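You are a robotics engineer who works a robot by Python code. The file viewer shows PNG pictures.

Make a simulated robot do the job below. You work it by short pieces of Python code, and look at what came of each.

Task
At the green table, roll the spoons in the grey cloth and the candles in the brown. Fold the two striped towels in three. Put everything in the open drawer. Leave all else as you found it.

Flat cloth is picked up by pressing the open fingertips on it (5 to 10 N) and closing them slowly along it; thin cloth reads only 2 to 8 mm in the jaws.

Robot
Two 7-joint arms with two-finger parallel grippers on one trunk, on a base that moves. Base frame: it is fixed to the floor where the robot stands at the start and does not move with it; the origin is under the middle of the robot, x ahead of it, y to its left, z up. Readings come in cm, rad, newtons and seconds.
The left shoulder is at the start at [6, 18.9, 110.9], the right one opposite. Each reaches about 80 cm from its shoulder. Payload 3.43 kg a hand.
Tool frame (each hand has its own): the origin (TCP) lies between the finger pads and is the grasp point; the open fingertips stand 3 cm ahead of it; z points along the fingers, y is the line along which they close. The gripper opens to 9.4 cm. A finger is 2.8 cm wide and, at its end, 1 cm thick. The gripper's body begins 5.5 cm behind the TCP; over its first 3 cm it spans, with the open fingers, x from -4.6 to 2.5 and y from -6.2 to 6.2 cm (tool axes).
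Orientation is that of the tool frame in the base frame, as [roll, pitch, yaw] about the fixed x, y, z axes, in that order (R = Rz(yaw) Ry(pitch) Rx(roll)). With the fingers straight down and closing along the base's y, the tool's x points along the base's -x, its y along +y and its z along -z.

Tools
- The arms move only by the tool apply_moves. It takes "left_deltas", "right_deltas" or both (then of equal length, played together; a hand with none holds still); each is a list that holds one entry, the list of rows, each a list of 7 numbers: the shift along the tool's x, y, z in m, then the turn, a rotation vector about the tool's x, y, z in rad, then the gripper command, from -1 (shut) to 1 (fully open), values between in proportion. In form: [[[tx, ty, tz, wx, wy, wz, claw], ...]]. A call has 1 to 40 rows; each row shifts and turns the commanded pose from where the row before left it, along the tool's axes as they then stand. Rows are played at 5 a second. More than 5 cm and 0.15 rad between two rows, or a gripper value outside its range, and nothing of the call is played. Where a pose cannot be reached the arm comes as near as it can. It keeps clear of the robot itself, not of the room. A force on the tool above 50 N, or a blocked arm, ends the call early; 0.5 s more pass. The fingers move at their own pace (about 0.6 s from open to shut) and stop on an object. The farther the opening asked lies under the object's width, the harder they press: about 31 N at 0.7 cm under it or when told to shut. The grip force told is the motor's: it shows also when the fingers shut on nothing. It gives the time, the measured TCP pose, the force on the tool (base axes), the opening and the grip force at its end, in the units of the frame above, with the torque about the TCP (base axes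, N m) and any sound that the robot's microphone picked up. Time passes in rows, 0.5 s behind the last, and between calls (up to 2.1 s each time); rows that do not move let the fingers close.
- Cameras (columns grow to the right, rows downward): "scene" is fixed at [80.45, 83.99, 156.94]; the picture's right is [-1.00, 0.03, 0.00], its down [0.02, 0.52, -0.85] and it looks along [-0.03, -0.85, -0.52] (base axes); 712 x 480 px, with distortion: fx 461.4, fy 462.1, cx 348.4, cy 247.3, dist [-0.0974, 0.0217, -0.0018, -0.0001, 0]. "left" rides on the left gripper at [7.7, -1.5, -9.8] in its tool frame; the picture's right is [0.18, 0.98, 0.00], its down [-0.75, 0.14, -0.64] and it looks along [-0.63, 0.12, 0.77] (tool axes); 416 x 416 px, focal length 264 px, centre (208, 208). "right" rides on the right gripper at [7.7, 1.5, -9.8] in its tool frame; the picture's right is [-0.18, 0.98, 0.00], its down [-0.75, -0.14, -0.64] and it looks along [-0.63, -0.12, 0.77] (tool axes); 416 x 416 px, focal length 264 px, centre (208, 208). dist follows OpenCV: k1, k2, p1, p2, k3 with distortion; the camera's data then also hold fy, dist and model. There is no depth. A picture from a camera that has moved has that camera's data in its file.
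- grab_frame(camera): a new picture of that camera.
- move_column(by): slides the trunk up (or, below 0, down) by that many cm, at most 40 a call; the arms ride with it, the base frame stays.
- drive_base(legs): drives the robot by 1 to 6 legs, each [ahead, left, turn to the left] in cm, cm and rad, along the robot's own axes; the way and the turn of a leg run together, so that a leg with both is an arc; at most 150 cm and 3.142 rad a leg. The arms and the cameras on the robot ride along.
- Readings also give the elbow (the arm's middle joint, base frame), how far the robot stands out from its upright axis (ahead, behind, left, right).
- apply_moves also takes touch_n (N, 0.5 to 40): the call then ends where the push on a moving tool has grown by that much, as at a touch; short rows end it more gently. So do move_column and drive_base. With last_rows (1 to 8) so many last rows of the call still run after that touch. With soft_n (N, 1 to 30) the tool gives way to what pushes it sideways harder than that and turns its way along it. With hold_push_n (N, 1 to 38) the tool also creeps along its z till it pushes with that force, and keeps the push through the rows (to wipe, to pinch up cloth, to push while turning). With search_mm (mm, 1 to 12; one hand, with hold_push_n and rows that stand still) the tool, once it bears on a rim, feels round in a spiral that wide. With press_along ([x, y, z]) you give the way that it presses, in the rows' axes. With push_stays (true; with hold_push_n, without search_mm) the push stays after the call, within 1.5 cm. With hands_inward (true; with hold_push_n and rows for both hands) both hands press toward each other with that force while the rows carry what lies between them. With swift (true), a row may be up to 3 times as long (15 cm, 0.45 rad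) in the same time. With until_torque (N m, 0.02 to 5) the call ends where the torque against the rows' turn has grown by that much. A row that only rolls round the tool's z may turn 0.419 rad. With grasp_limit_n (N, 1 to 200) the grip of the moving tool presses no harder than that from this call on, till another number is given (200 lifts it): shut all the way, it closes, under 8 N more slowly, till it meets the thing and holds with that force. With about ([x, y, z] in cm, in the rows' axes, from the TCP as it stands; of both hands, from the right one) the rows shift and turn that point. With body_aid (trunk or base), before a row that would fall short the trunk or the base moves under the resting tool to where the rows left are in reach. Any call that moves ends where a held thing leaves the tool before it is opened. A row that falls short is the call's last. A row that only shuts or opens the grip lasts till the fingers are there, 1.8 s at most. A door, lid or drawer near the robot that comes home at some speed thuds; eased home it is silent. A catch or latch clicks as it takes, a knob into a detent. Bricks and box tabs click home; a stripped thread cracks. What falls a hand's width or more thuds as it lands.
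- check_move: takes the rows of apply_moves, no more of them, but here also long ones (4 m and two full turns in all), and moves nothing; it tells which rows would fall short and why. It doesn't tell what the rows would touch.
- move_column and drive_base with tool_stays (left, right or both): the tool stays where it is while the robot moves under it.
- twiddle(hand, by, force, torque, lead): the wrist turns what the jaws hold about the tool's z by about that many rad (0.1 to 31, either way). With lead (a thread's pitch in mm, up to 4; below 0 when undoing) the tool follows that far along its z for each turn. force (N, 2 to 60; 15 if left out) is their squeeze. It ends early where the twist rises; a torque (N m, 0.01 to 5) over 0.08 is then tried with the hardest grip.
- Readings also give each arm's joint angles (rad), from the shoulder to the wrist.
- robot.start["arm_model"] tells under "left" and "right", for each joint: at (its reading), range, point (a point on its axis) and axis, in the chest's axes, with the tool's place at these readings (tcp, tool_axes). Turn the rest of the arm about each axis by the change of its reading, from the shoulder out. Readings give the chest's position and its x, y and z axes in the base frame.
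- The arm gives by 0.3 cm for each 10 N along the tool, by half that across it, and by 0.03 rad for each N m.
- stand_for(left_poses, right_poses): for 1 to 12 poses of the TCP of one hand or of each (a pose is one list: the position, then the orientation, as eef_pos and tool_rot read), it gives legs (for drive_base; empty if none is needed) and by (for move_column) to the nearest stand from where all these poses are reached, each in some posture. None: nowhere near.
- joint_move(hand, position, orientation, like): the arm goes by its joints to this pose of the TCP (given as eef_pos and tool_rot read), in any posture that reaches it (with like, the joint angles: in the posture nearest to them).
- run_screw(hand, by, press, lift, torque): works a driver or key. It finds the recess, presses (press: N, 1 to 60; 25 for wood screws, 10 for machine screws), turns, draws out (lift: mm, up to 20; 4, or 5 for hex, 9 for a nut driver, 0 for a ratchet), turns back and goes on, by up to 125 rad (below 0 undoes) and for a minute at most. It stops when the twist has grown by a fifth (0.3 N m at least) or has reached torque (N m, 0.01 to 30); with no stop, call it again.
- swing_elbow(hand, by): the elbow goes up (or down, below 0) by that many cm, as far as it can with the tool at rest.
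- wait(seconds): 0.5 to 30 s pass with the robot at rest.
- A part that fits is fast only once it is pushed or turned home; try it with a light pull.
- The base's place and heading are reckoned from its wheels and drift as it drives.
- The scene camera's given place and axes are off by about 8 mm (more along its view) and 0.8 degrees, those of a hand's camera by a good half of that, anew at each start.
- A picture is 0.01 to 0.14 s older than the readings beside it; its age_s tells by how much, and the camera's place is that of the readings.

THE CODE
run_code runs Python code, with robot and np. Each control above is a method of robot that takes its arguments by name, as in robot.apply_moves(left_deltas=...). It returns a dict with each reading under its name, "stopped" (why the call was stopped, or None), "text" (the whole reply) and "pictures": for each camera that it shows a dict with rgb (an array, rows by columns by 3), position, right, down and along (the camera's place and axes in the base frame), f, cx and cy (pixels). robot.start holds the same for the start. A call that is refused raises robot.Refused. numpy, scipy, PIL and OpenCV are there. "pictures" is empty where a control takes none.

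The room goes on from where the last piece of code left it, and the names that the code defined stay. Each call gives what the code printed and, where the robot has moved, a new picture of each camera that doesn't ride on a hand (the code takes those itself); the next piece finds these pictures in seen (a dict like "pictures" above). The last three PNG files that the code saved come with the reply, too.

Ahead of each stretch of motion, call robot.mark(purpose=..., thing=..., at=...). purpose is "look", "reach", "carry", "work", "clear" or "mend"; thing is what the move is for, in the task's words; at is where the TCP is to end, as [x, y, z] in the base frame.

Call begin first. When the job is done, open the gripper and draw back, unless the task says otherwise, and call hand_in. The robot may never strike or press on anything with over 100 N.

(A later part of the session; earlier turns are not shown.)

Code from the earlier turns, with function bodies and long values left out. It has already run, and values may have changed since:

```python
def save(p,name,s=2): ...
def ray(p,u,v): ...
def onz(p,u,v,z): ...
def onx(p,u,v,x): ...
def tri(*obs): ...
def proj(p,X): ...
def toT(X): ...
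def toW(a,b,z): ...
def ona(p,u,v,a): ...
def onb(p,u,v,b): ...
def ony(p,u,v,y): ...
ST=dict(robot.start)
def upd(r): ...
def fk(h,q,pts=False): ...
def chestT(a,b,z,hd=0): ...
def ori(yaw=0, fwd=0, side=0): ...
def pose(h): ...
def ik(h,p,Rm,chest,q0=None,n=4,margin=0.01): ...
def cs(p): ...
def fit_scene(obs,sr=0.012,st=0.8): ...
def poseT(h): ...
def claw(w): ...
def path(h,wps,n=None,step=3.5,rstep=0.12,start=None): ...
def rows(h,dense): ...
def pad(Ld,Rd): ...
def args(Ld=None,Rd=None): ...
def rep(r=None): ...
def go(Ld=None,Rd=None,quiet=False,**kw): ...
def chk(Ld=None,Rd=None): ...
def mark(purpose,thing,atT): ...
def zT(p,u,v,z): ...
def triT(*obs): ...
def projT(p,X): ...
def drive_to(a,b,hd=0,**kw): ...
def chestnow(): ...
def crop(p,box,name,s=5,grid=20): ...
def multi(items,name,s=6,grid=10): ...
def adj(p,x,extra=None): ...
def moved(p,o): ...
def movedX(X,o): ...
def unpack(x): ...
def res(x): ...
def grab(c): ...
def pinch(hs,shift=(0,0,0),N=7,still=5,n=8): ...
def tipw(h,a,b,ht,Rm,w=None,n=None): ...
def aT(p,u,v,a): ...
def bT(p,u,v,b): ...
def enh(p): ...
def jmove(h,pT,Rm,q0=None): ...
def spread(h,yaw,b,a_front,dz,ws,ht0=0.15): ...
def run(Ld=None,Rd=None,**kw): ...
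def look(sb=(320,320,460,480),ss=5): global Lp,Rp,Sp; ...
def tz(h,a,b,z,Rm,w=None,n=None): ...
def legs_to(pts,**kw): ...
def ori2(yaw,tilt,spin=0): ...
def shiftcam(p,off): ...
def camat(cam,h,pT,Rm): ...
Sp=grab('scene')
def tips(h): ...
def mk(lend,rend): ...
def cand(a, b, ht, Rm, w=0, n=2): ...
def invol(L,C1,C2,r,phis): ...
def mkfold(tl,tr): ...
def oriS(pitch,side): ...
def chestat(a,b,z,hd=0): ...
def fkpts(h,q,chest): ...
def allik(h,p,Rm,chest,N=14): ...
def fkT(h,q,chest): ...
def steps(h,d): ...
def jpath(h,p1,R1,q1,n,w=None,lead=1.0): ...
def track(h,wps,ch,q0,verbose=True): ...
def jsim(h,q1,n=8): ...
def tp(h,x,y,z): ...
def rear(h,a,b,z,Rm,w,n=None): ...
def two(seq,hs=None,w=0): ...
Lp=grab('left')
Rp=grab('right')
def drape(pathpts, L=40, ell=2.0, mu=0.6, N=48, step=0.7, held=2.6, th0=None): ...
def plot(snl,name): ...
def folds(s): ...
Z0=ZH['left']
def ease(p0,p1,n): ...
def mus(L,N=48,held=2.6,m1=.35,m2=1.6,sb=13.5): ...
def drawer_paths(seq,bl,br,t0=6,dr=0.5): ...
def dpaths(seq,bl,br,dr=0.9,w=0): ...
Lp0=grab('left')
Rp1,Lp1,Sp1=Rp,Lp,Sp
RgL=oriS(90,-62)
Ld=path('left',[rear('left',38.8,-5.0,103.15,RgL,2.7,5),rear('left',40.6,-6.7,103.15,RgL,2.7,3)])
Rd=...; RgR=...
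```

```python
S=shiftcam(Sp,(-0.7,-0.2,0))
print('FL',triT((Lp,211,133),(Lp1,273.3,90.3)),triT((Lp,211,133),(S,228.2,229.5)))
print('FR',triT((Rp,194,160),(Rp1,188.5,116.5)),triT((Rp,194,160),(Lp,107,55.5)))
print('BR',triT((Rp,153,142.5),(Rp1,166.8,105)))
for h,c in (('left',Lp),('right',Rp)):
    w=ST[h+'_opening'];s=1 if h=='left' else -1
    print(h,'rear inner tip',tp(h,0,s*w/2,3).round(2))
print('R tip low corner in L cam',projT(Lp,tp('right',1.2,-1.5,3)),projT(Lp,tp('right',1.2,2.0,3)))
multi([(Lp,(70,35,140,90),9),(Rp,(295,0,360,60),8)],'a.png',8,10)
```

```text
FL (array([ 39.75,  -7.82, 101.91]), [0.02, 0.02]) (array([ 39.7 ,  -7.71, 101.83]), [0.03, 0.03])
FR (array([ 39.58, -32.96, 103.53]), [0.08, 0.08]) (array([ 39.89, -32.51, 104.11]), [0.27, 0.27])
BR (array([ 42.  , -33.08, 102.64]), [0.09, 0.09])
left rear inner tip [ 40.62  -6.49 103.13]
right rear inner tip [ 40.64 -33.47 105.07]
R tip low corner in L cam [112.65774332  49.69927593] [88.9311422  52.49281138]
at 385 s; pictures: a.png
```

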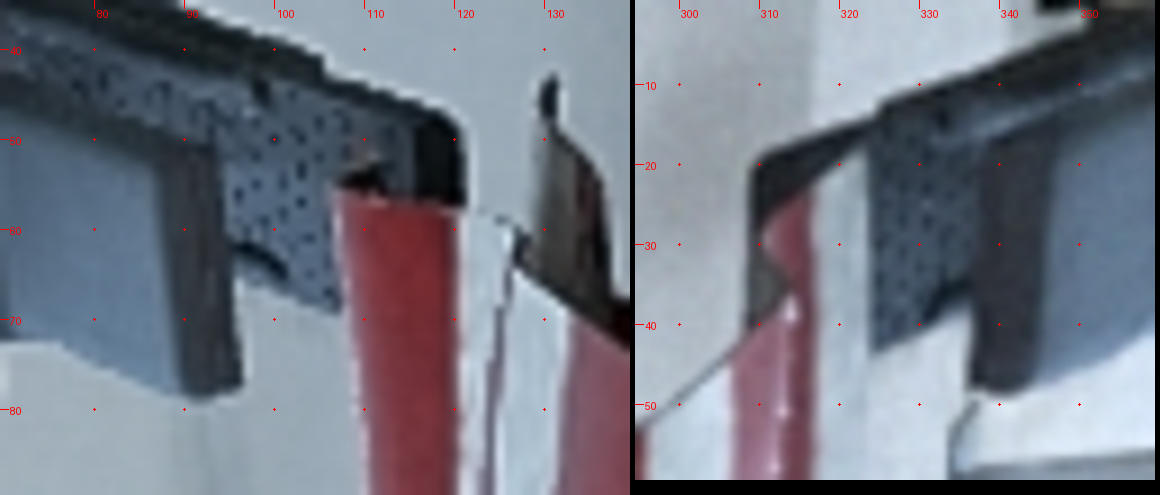

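```python
Ld=path('left',[rear('left',40.75,-9.7,103.15,RgL,2.7,4)])
Rd=path('right',[rear('right',40.75,-30.9,104.95,RgR,2.8,4)])
run(Ld,Rd)
look((200,140,290,260),7)
```

```text
left T [ 38.08  -7.65 103.11] z [ 0.47 -0.88  0.  ] y [0.88 0.47 0.  ] open 2.69 grip 0.1 F [0.  0.4 0. ] q [-0.05  1.42 -0.18  1.39 -1.09 -1.32  0.45]
right T [ 38.   -32.71 105.  ] z [ 0.53  0.85 -0.02] y [-0.85  0.53  0.03] open 2.69 grip 0.1 F [-1.5  0.5 -0.2] q [ 0.49  1.28  0.29  0.76 -1.53 -1.51  0.84]
at 387 s; pictures: scene, a.png, b.png
```

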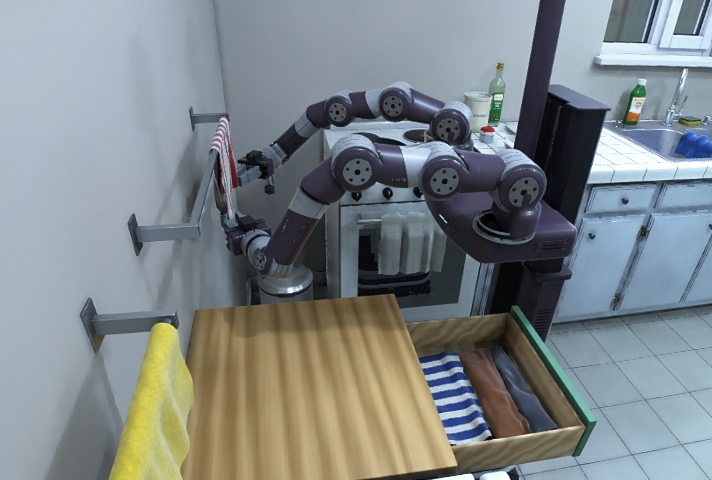

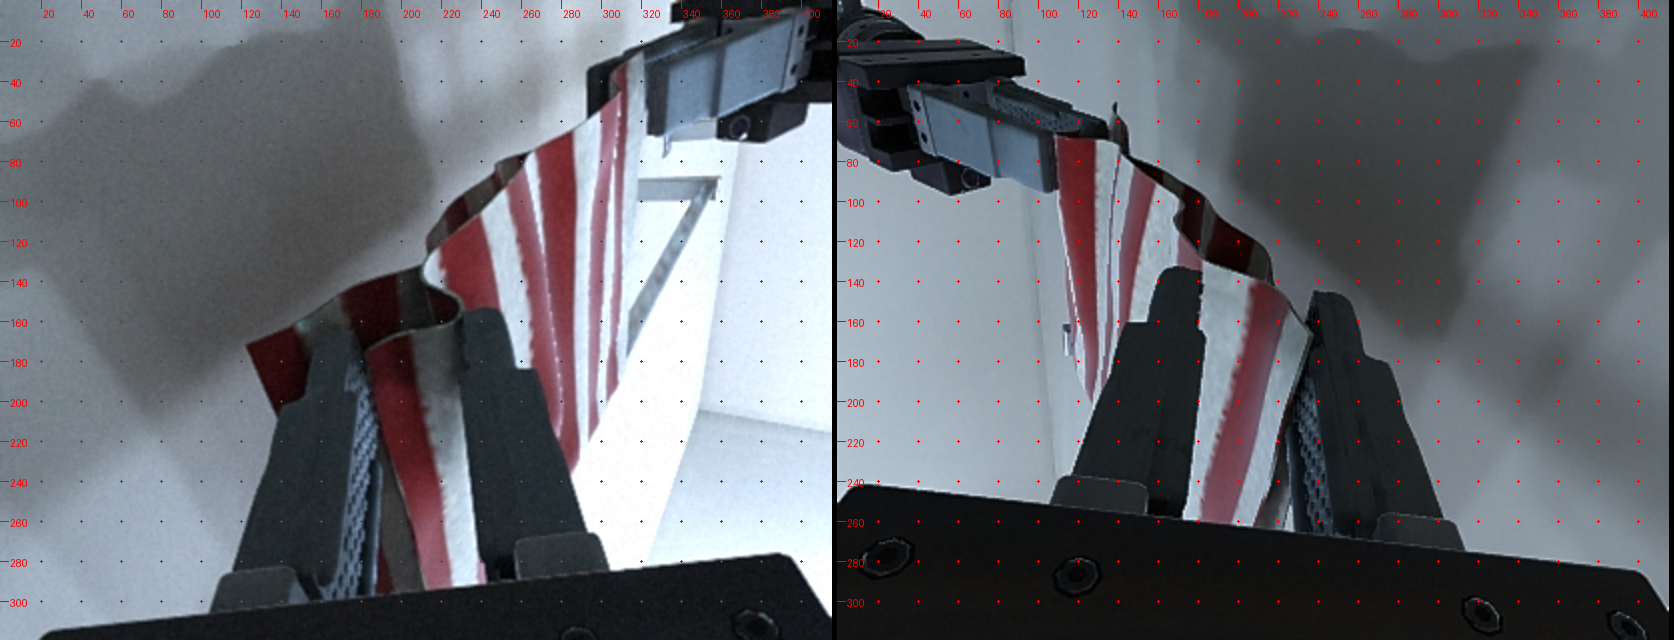

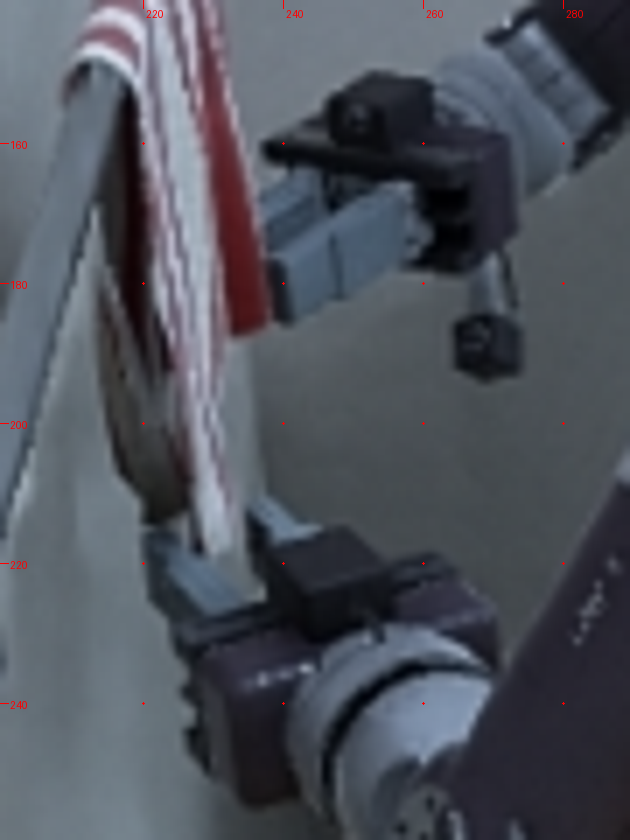

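```python
Ld=path('left',[rear('left',41.0,-9.7,103.15,RgL,2.7,1),rear('left',40.7,-9.8,103.15,RgL,0,5),(None,None,0,1)])
RgR=oriS(88,60)
Rd=path('right',[rear('right',42.0,-31.1,104.95,RgR,2.7,5)])
run(Ld,Rd)
look((200,140,290,260),7)
```

```text
left T [ 39.34  -7.14 103.19] z [ 0.46 -0.89 -0.  ] y [ 0.89  0.46 -0.  ] open 0.64 grip 5.8 F [0.1 0.2 0. ] q [-0.04  1.45 -0.2   1.31 -1.13 -1.3   0.52]
right T [ 39.35 -33.05 105.03] z [ 0.5   0.87 -0.02] y [-0.87  0.5   0.03] open 2.69 grip 0.0 F [-1.6  0.8 -0.3] q [ 0.48  1.41  0.18  0.63 -1.56 -1.52  0.95]
at 389 s; pictures: scene, a.png, b.png
```

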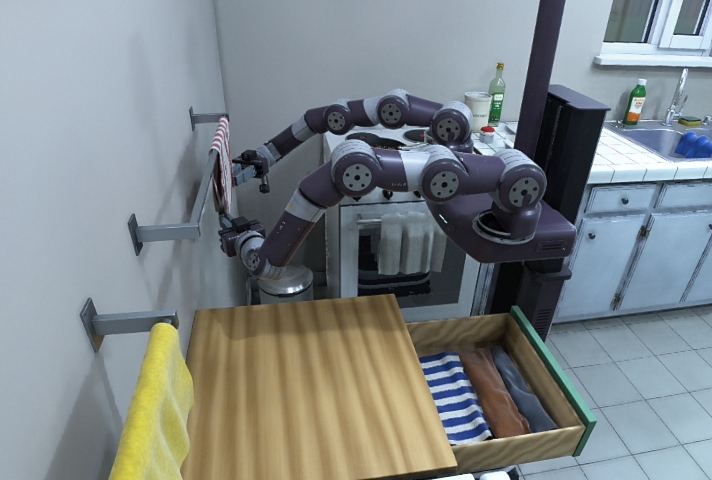

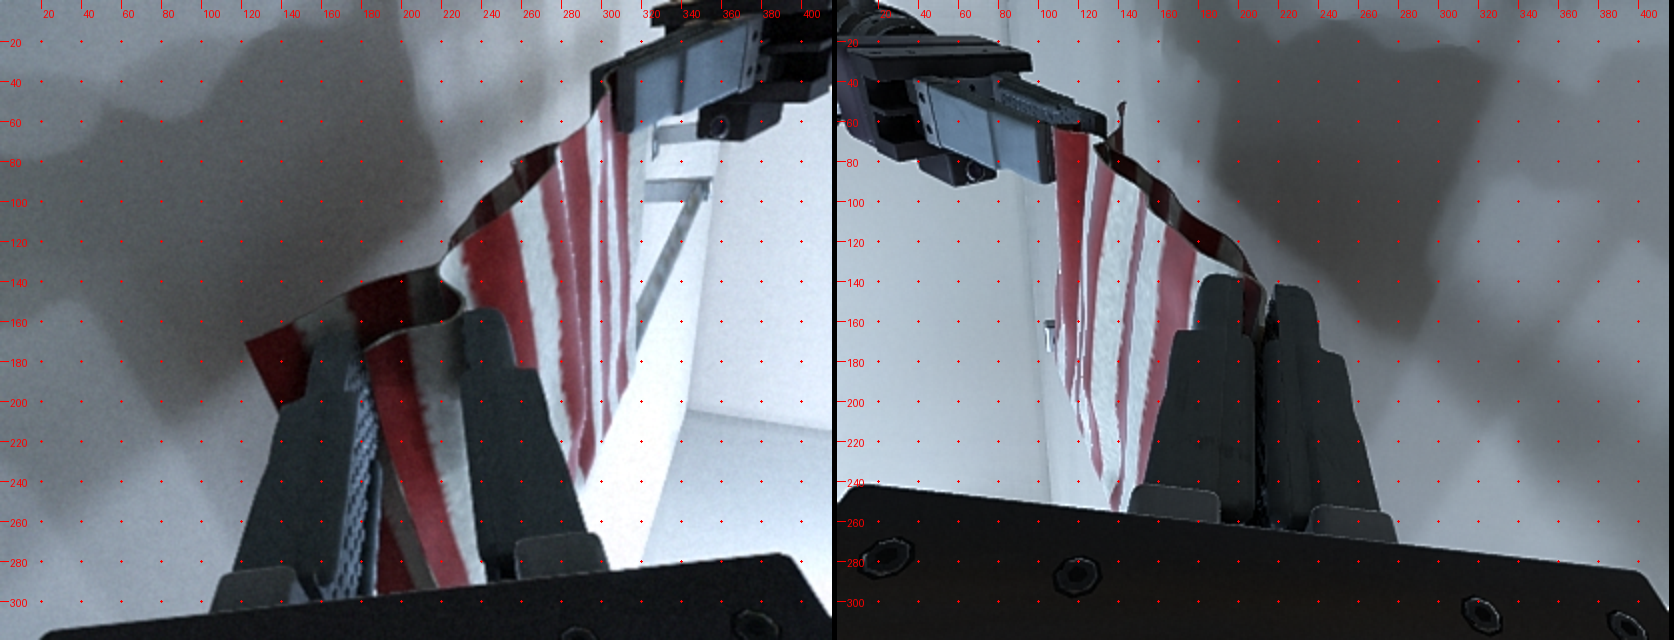

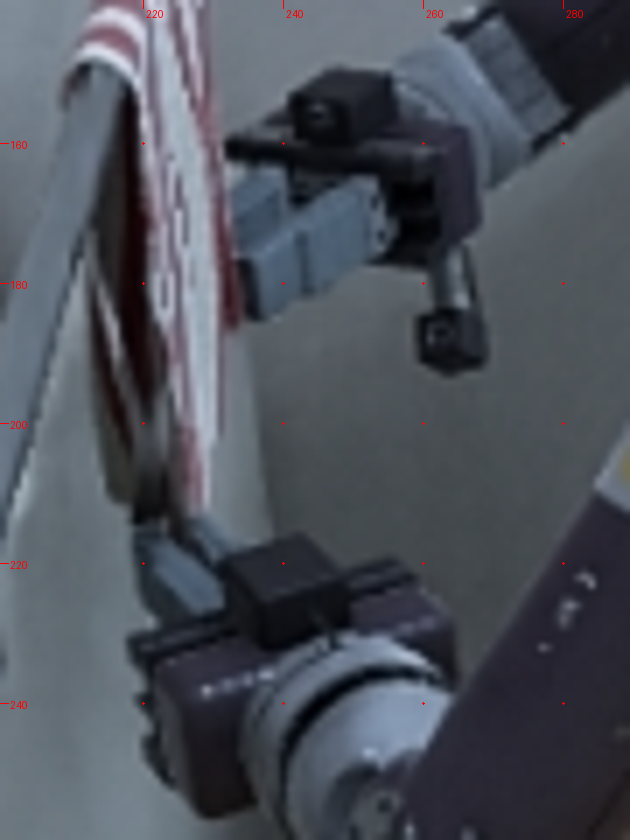

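```python
yv=RgR[:,1]*np.sign(RgR[0,1]);c=tips('right')+yv*0.55+np.array([0.0,-0.5,0])
Rd=path('right',[tz('right',*c,RgR,4.1,4),(None,None,None,1)])
run(None,Rd)
look((200,140,290,260),7)
```

```text
left T [ 39.34  -7.15 103.17] z [ 0.46 -0.89 -0.  ] y [ 0.89  0.46 -0.  ] open 0.64 grip 6.2 F [0.2 0.3 0. ] q [-0.04  1.45 -0.2   1.31 -1.13 -1.3   0.52]
right T [ 39.8 -33.8 105. ] z [ 0.5   0.87 -0.02] y [-0.87  0.5   0.03] open 4.09 grip 0.0 F [-1.5  0.7 -0.2] q [ 0.49  1.48  0.13  0.56 -1.57 -1.53  1.  ]
at 390 s; pictures: scene, a.png, b.png
```

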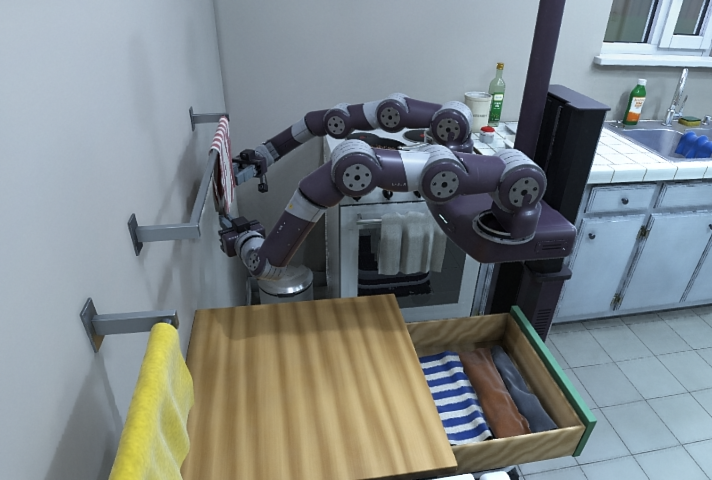

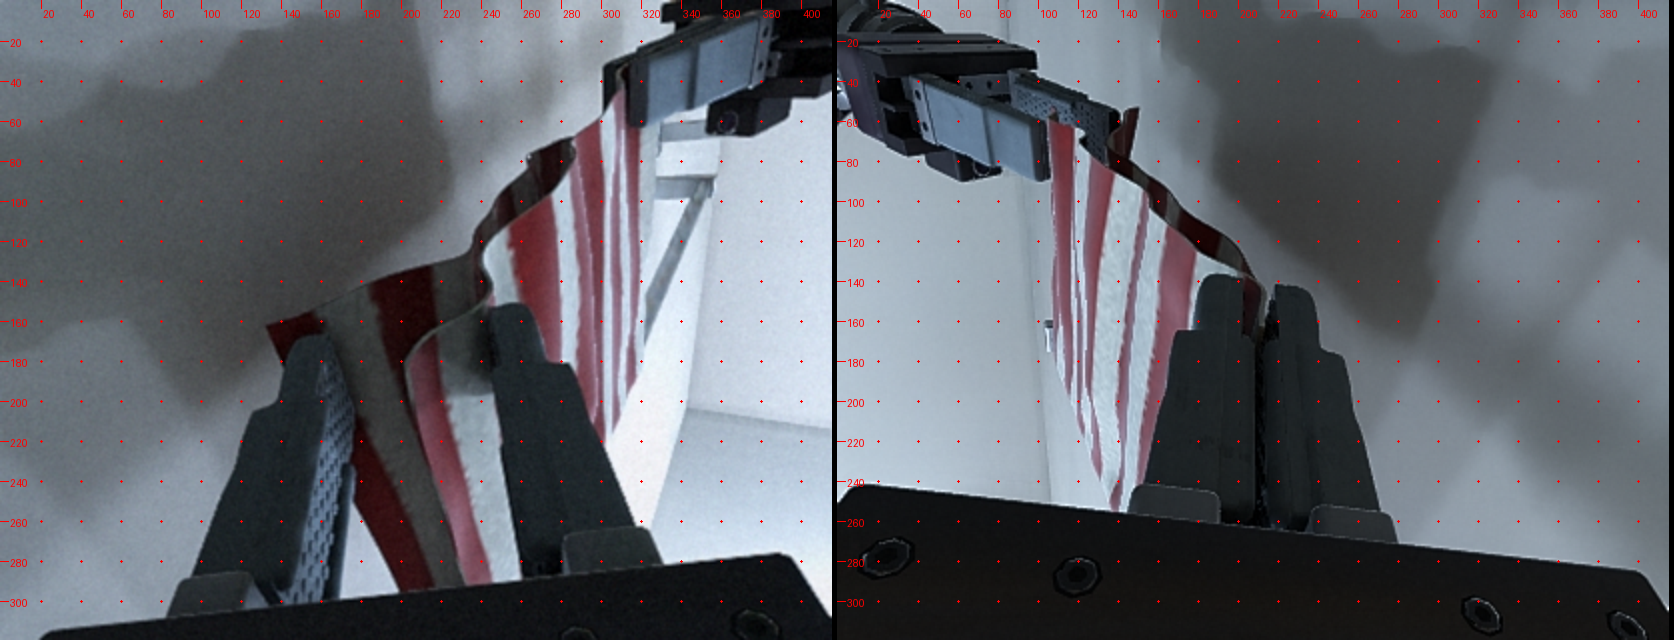

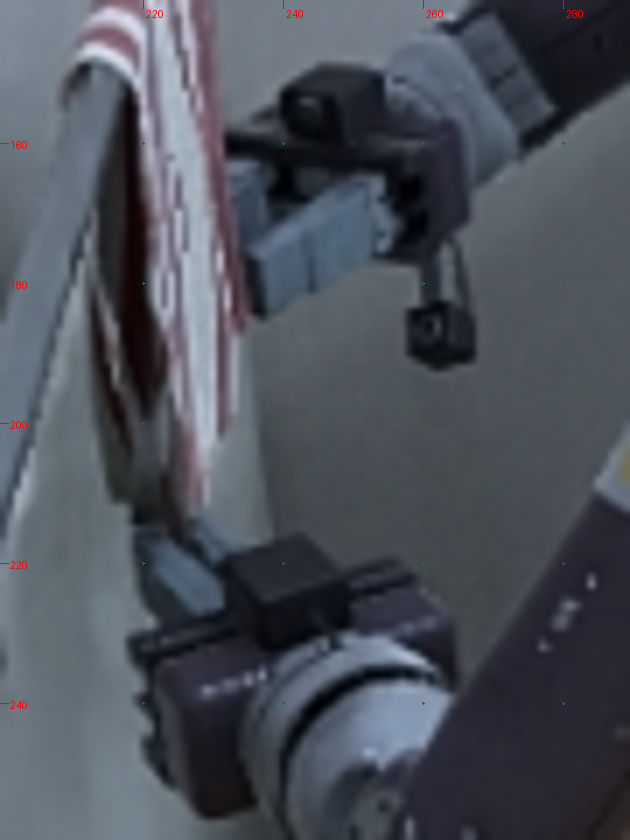

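```python
c0=tips('right');zv=RgR[:,2]
Rd=path('right',[tz('right',*(c0+yv*0.6+zv*0.25),RgR,2.8,2),tz('right',*(c0+yv*0.5+zv*0.4),RgR,0,5),(None,None,0,2)])
run(None,Rd)
look((200,140,290,260),7)
```

```text
left T [ 39.34  -7.15 103.18] z [ 0.46 -0.89 -0.  ] y [ 0.89  0.46 -0.01] open 0.64 grip 5.8 F [0.  0.3 0. ] q [-0.04  1.45 -0.2   1.31 -1.13 -1.3   0.52]
right T [ 40.38 -33.66 105.01] z [ 0.5   0.87 -0.01] y [-0.87  0.5   0.03] open 0.2 grip 31.3 F [-1.5  0.5 -0.1] q [ 0.49  1.54  0.08  0.5  -1.56 -1.53  1.04]
at 395 s; pictures: scene, a.png, b.png
```

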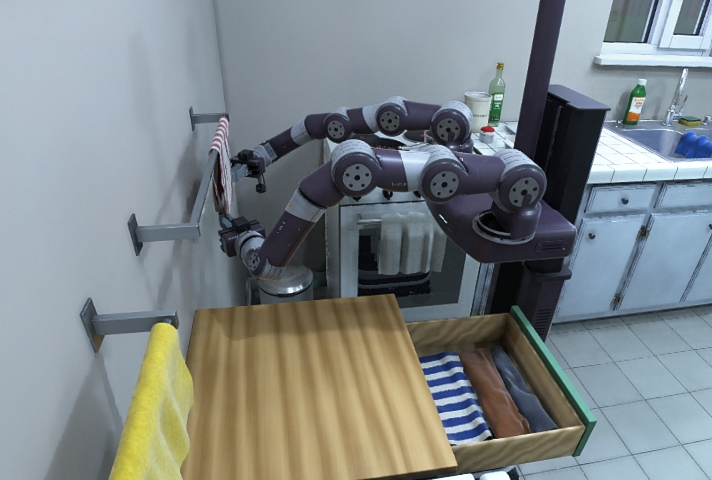

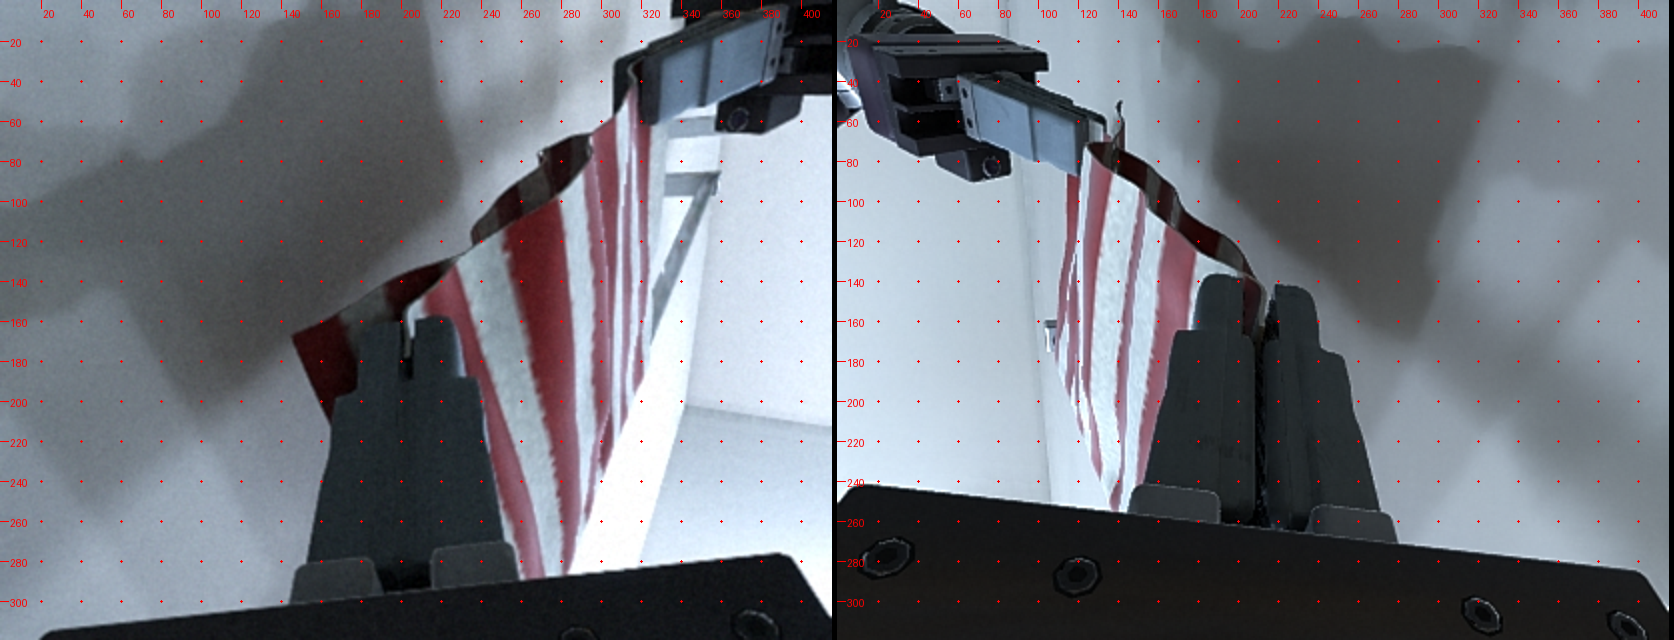

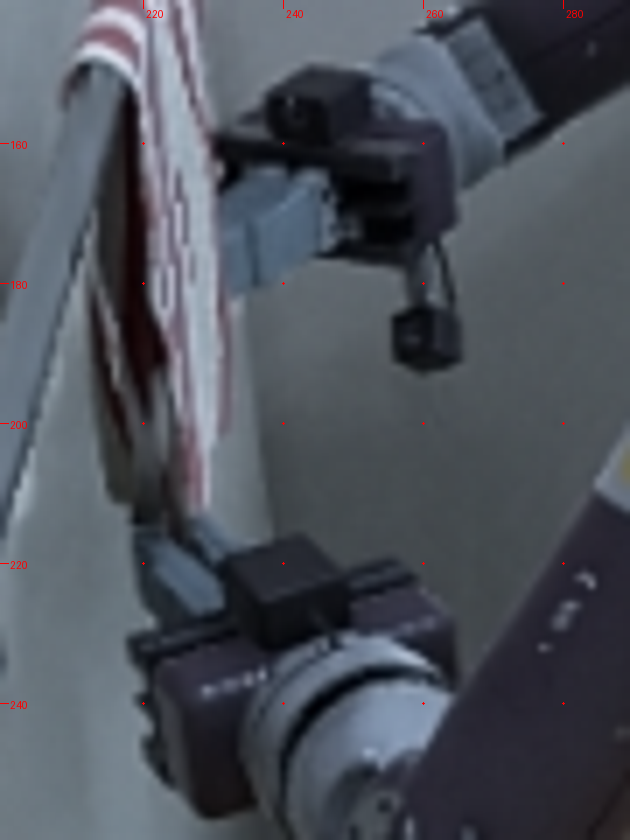

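```python
HS=10.6;DR=np.array([0.5,0,0.1])
Ld=path('left',[tz('left',35,-9.8,104.8,oriS(80,-56),0,4)]);Rd=path('right',[tz('right',35.6,-31.0,105.8,oriS(80,56),0,4)])
mark('carry','red striped towel',(14,-6,130))
run(Ld,Rd)
look((200,140,290,260),7)
```

```text
left T [ 33.27  -7.33 105.03] z [ 0.55 -0.83 -0.09] y [ 0.82  0.56 -0.14] open 0.64 grip 5.2 F [-0.   0.6  0. ] q [-0.07  1.15 -0.09  1.76 -0.96 -1.29  0.4 ]
right T [ 33.92 -33.5  106.15] z [ 0.56  0.83 -0.1 ] y [-0.81  0.56  0.14] open 0.2 grip 30.8 F [-1.6  0.5 -0.3] q [ 0.54  1.02  0.43  1.02 -1.59 -1.46  0.81]
at 399 s; pictures: scene, a.png, b.png
```

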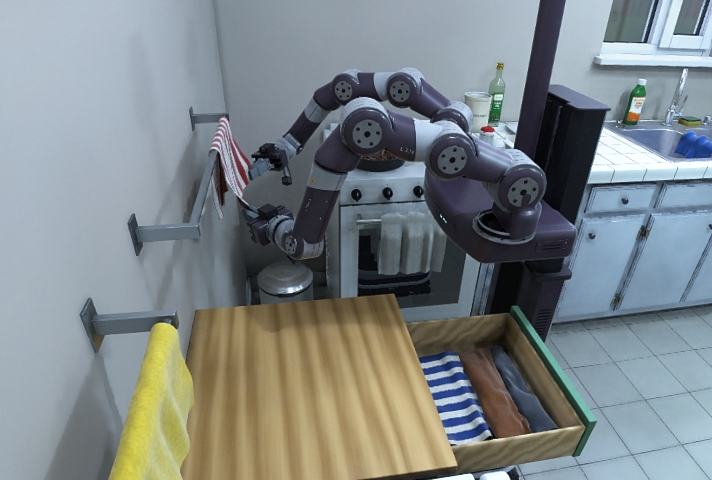

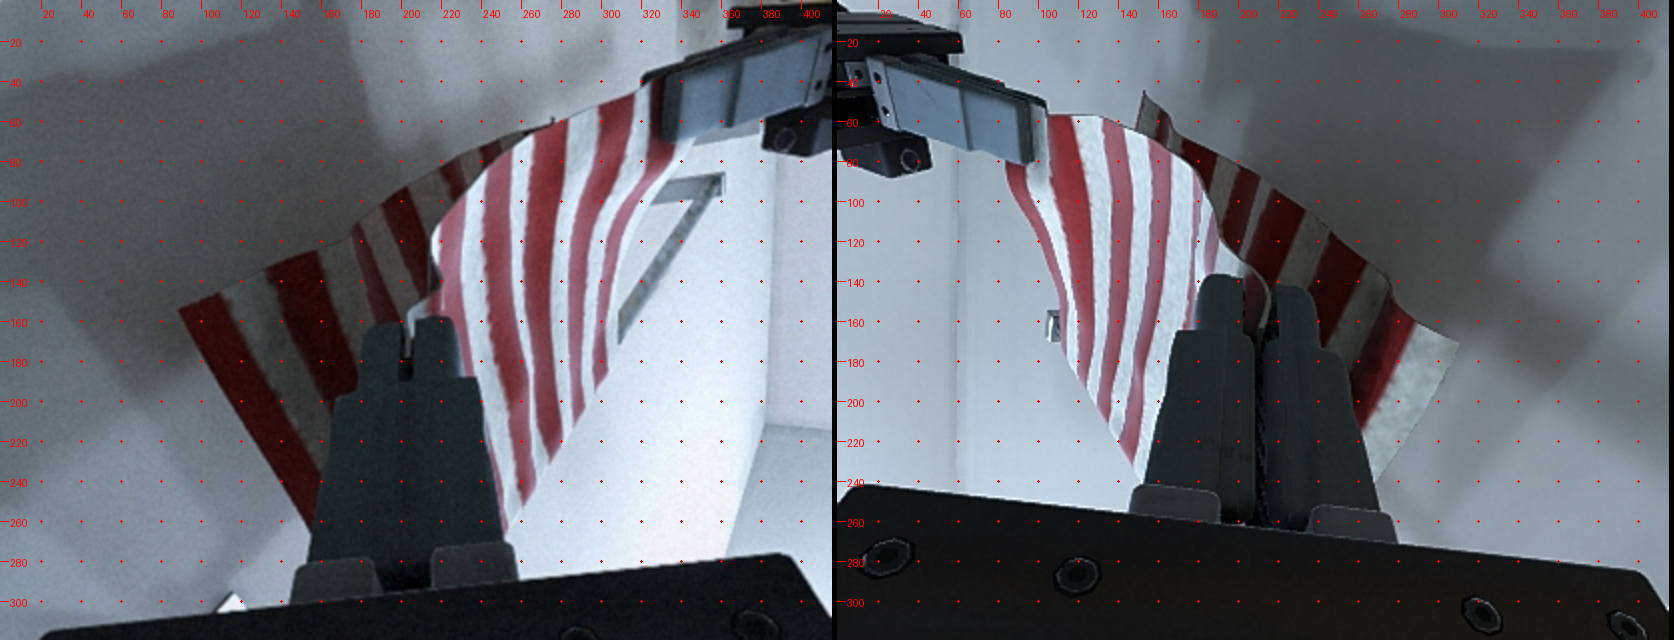

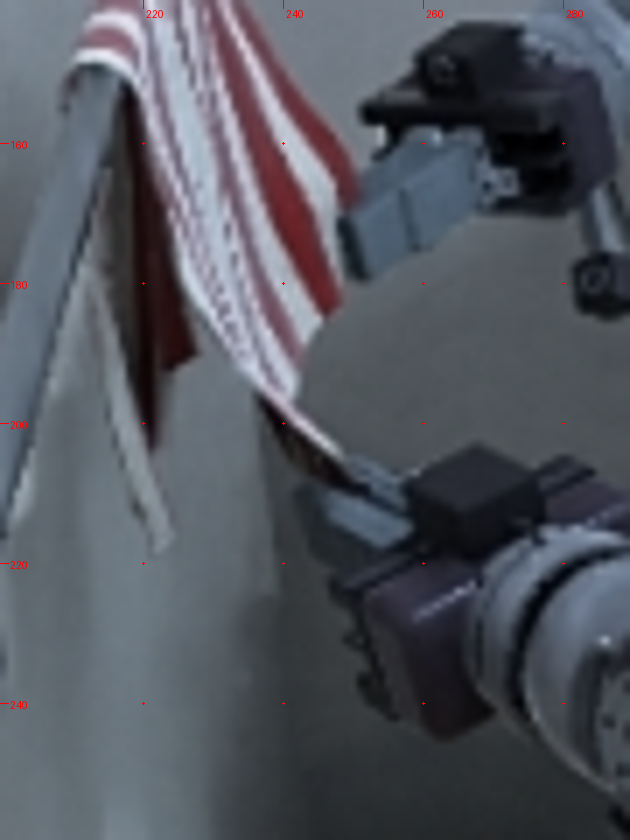

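```python
HS=10.85
Ld,Rd=two([(28,-20.3,109.5,64,54,4),(22,-20,116,50,54,4),(17,-19.5,124,40,54,5),(14.5,-18.5,129,36,55,4),(14.3,-17.5,129.3,36,55,2)])
mark('carry','red striped towel',Ld[-1][0])
run(Ld,Rd)
look((190,60,400,320),3.5)
```

```text
left T [ 13.35  -4.11 130.79] z [ 0.34 -0.82 -0.46] y [ 0.48  0.57 -0.67] open 0.62 grip 5.5 F [0.1 0.3 0.1] q [ 0.    0.1  -0.27  2.35 -1.8  -1.01  1.98]
right T [ 13.82 -30.83 130.73] z [ 0.34  0.82 -0.46] y [-0.48  0.57  0.67] open 0.2 grip 31.6 F [-0.7  0.5 -0.3] q [ 0.7   0.07  0.27  1.73 -2.14 -1.58  1.84]
at 406 s; pictures: scene, a.png, b.png
```

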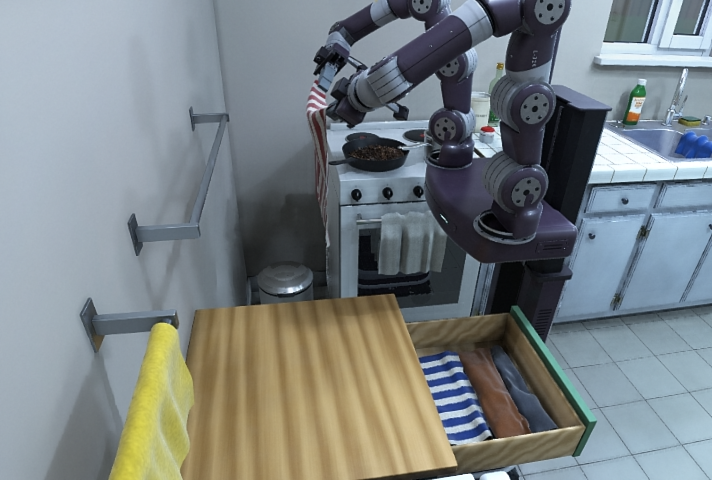

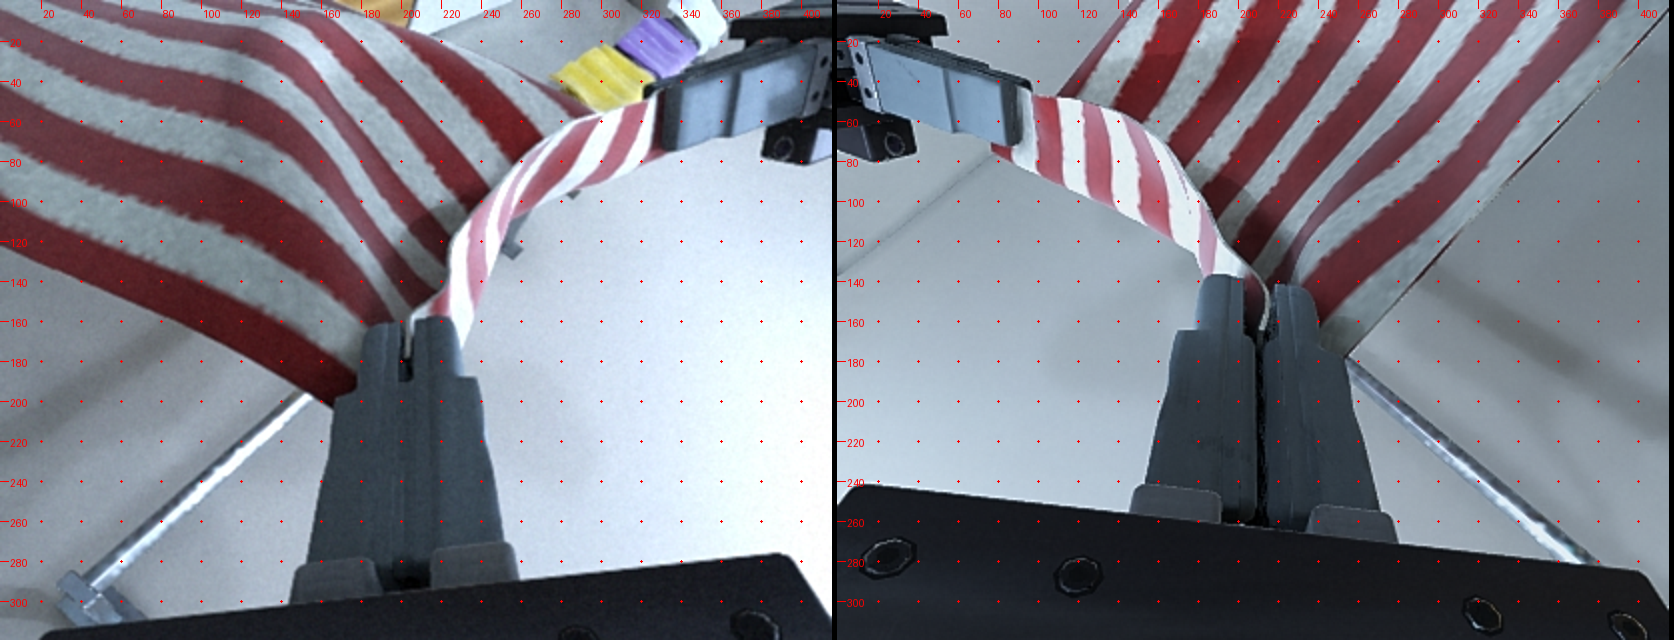

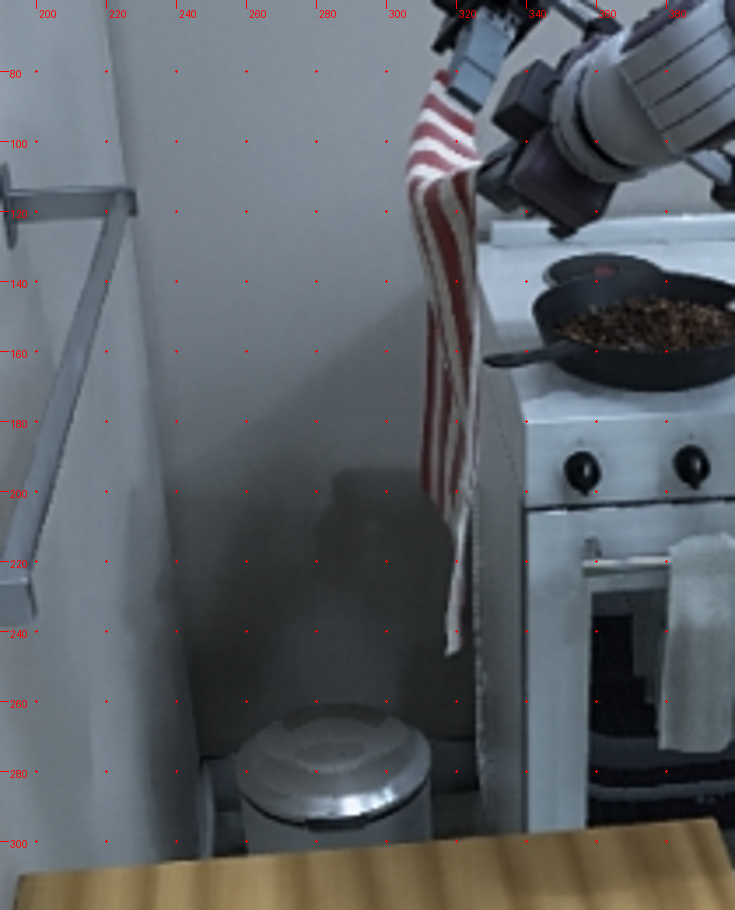

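```python
Rp=grab('right');Lp=grab('left');Sp=grab('scene')
multi([(Rp,(195,35,340,170),6),(Lp,(85,35,225,170),6)],'a.png',6,10)
crop(Sp,(295,70,345,260),'b.png',6,10)
```

```text
at 408 s; pictures: a.png, b.png
```

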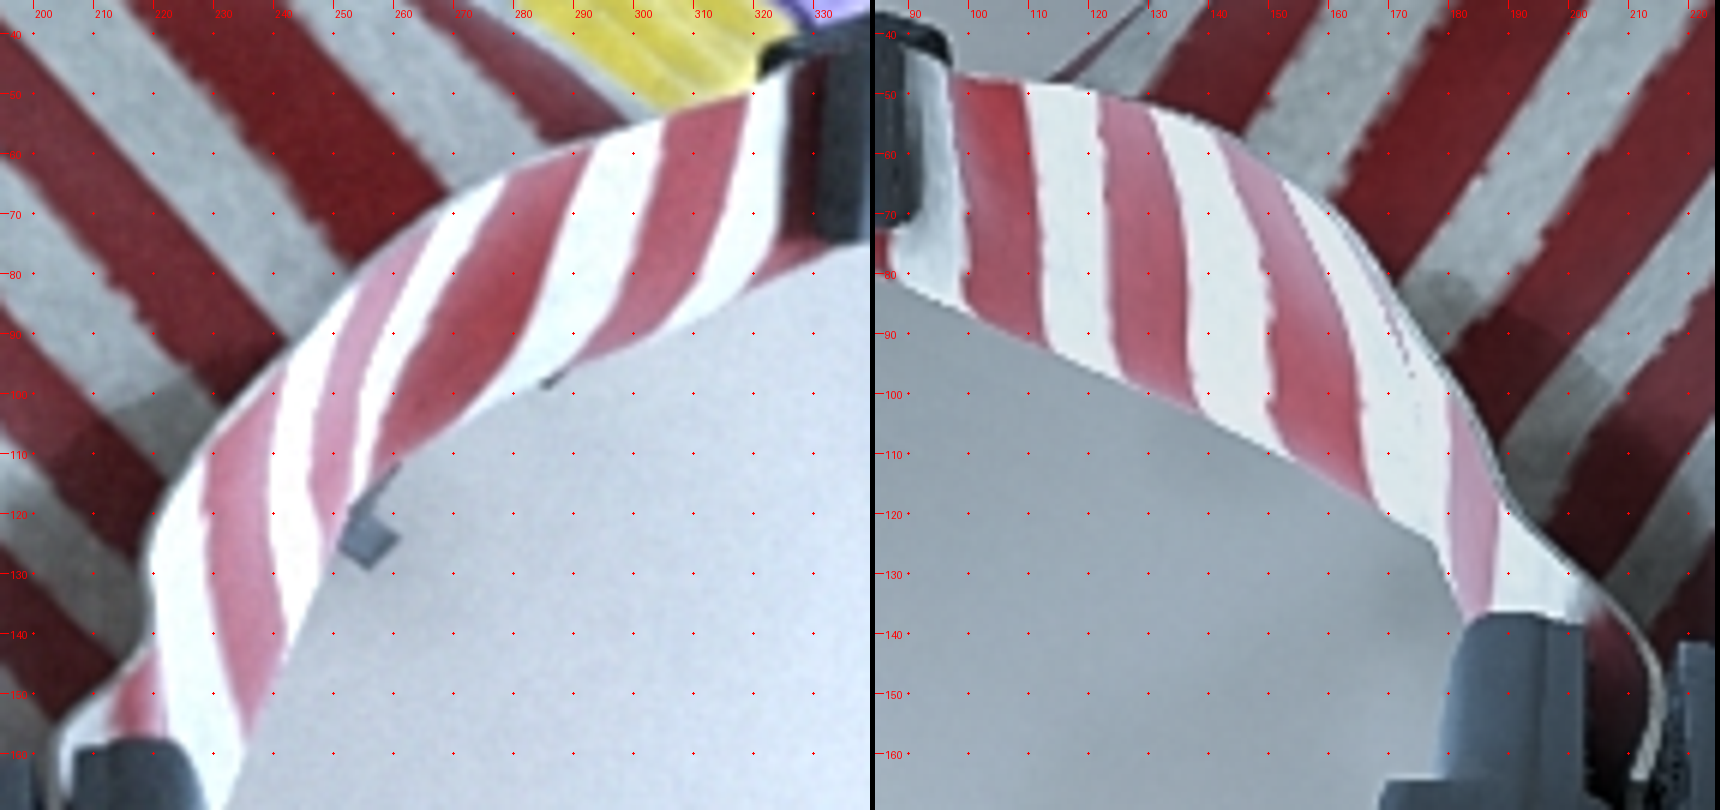

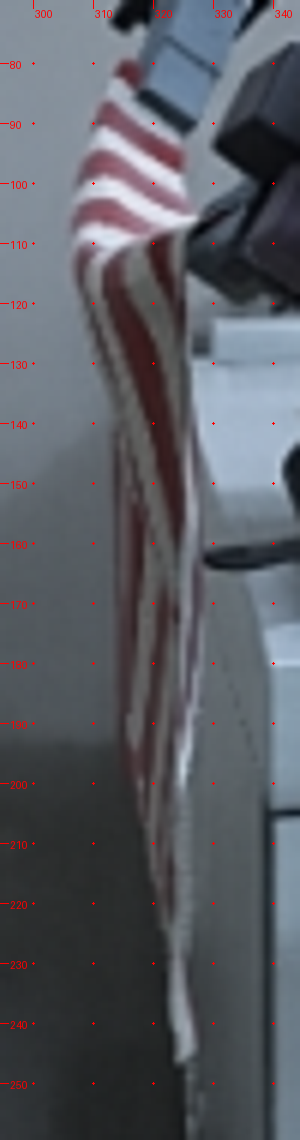

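```python
P=[triT((Rp,*r),(Lp,*l))[0] for r,l in [((212.5,147),(97,46)),((220.5,140),(109.5,47.5)),((228,108),(121.5,49.3)),((242.5,93),(130,51.8)),((254.5,79.5),(140.5,55.5)),((268,68.5),(151,61.5)),((279,62.5),(159.5,68)),((293.5,57),(168,79)),((305.3,53),(179,98)),((319.5,48.3),(188.3,116))]]
P=np.array([tp('right',1.2,0,3)]+P+[tp('left',1.2,0,3)]);print(P.round(1));d=np.linalg.norm(np.diff(P,axis=0),axis=1);print(d.round(2),d.sum(),np.linalg.norm(P[0]-P[-1]))
S=shiftcam(Sp,(-0.7,-0.2,0));print([bT(S,325,246.5,b) for b in (-3,-4,-5)])
```

```text
[[ 13.9 -28.4 128.6]
 [ 14.1 -26.8 128.3]
 [ 14.4 -25.5 127.9]
 [ 14.2 -23.2 127. ]
 [ 13.9 -21.3 126.9]
 [ 13.7 -19.3 126.7]
 [ 13.6 -17.2 126.7]
 [ 13.5 -15.6 126.8]
 [ 13.4 -13.6 127.2]
 [ 13.4 -11.4 127.6]
 [ 13.2  -9.3 128.2]
 [ 13.4  -6.6 128.7]]
[1.6  1.44 2.46 1.96 1.98 2.08 1.67 2.03 2.2  2.21 2.77] 22.402209452775516 21.797291336819416
[array([16.5, -3. , 98.3]), array([16.4, -4. , 97.7]), array([16.3, -5. , 97.1])]
at 408 s; pictures: none, as the robot has not moved
```

```python
BC=15.6;HS=11.05
seq=ease((14.3,-17.5,129.3,36,55),(27,BC,Z0+36.6,36,55),17)
seq+=[(26.6,BC,Z0+36.3,36,55,1),(25.7,BC,Z0+35.8,36,55,1),(21,BC,Z0+33.3,36,55,4),(13,BC,Z0+27.5,30,55,7),(9.6,BC,Z0+24.6,25,55,3),(9.0,BC,Z0+24.0,24,55,1)]
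Ld,Rd=two(seq)
mark('work','fold the red striped towel in three',Ld[-1][0])
run(Ld,Rd)
look((260,180,420,400),4.5)
```

```text
left T [  8.17  29.11 110.41] z [ 0.24 -0.82 -0.53] y [ 0.33  0.58 -0.75] open 0.62 grip 4.8 F [0.1 0.3 0.1] q [ 0.96  0.71 -0.02  1.89 -2.4  -1.41  1.5 ]
right T [  8.87   2.04 110.52] z [ 0.23  0.82 -0.52] y [-0.33  0.57  0.75] open 0.2 grip 30.7 F [-0.6  0.8 -0.3] q [-0.4   0.02  0.72  2.05 -1.12 -0.83  1.44]
at 416 s; pictures: scene, a.png, b.png
```

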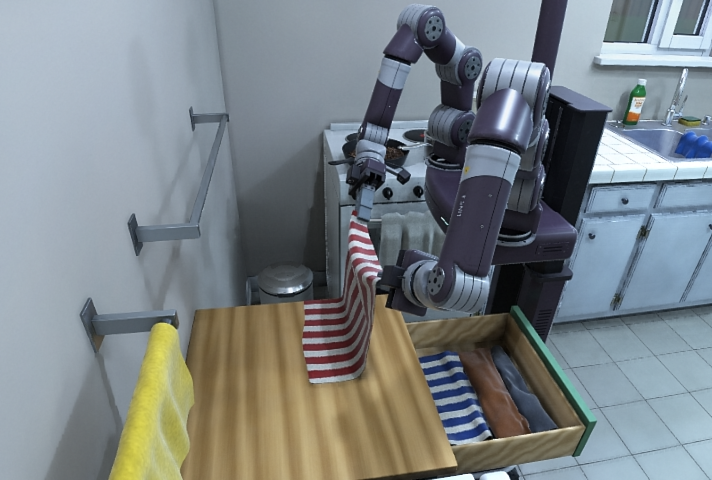

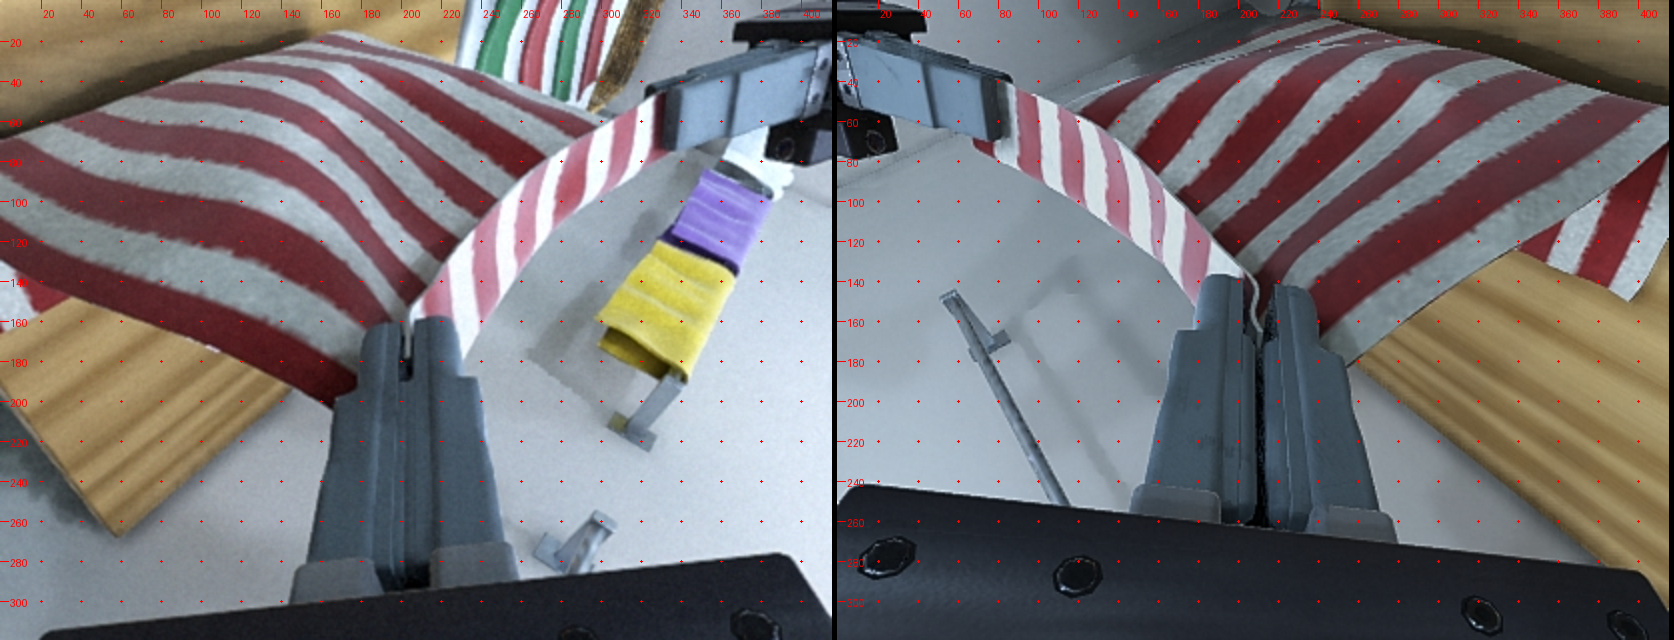

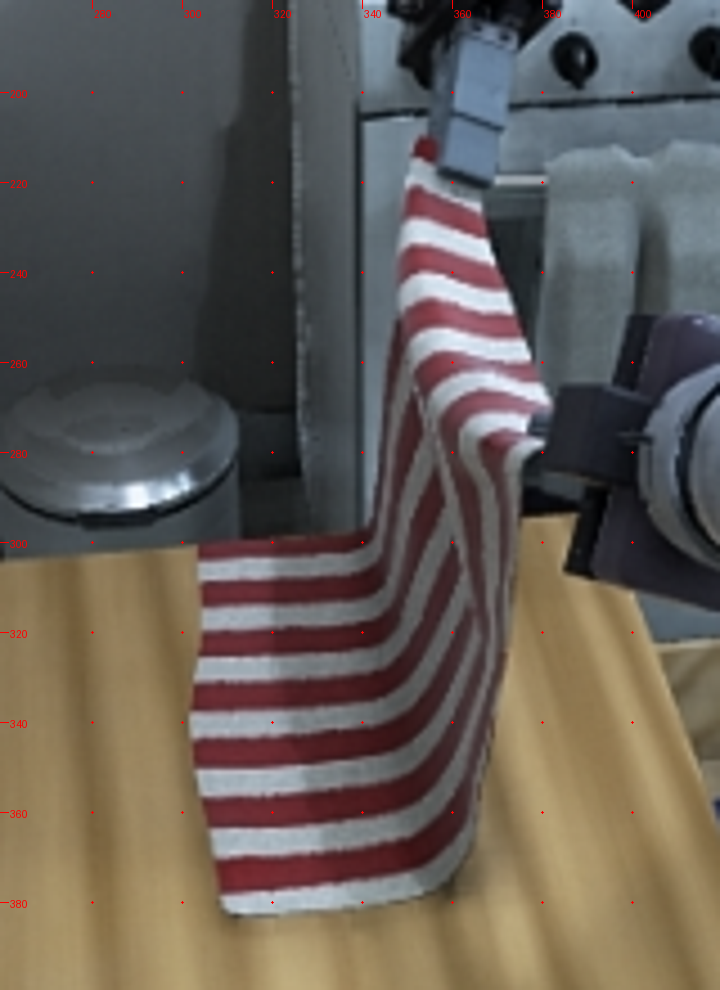

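```python
S=shiftcam(Sp,(-0.6,-0.2,0))
print([zT(S,u,v,Z0+.3).tolist() for u,v in [(303.3,300.5),(304.5,320),(301.5,338),(304,357),(308.7,381),(335,382),(335,299)]])
print('L cam',zT(Lp,338,125,Z0+.3),zT(Lp,395,150,Z0+.3),'R cam',zT(Rp,2,166,Z0+.3),zT(Rp,36,148,Z0+.3))
print([ (bT(S,u,v,b)-[0,0,Z0]).round(1).tolist() for u,v,b in [(350,380,27.7),(359,376.5,27.7),(365,366,27.7),(370,335,27.8),(375,295,28),(340,298,0.7),(343.5,285,0.9),(345,260,1.5)]])
multi([(Sp,(295,350,335,392),14),(Lp,(330,80,416,170),6)],'a.png',6,10)
```

```text
[[22.53, 0.71, 85.15], [22.56, 8.22, 85.15], [23.51, 14.37, 85.15], [23.21, 20.41, 85.15], [22.56, 27.32, 85.15], [17.28, 28.16, 85.15], [14.57, 0.95, 85.15]]
L cam [23.61 19.62 85.15] [23.05 27.36 85.15] R cam [22.94  1.77 85.15] [22.82  5.86 85.15]
[[14.2, 27.7, 0.1], [12.3, 27.7, 0.9], [11.2, 27.7, 3.7], [10.5, 27.8, 12.1], [10.0, 28.0, 21.8], [13.3, 0.7, 0.4], [12.4, 0.9, 4.5], [12.2, 1.5, 12.2]]
at 416 s; pictures: a.png
```

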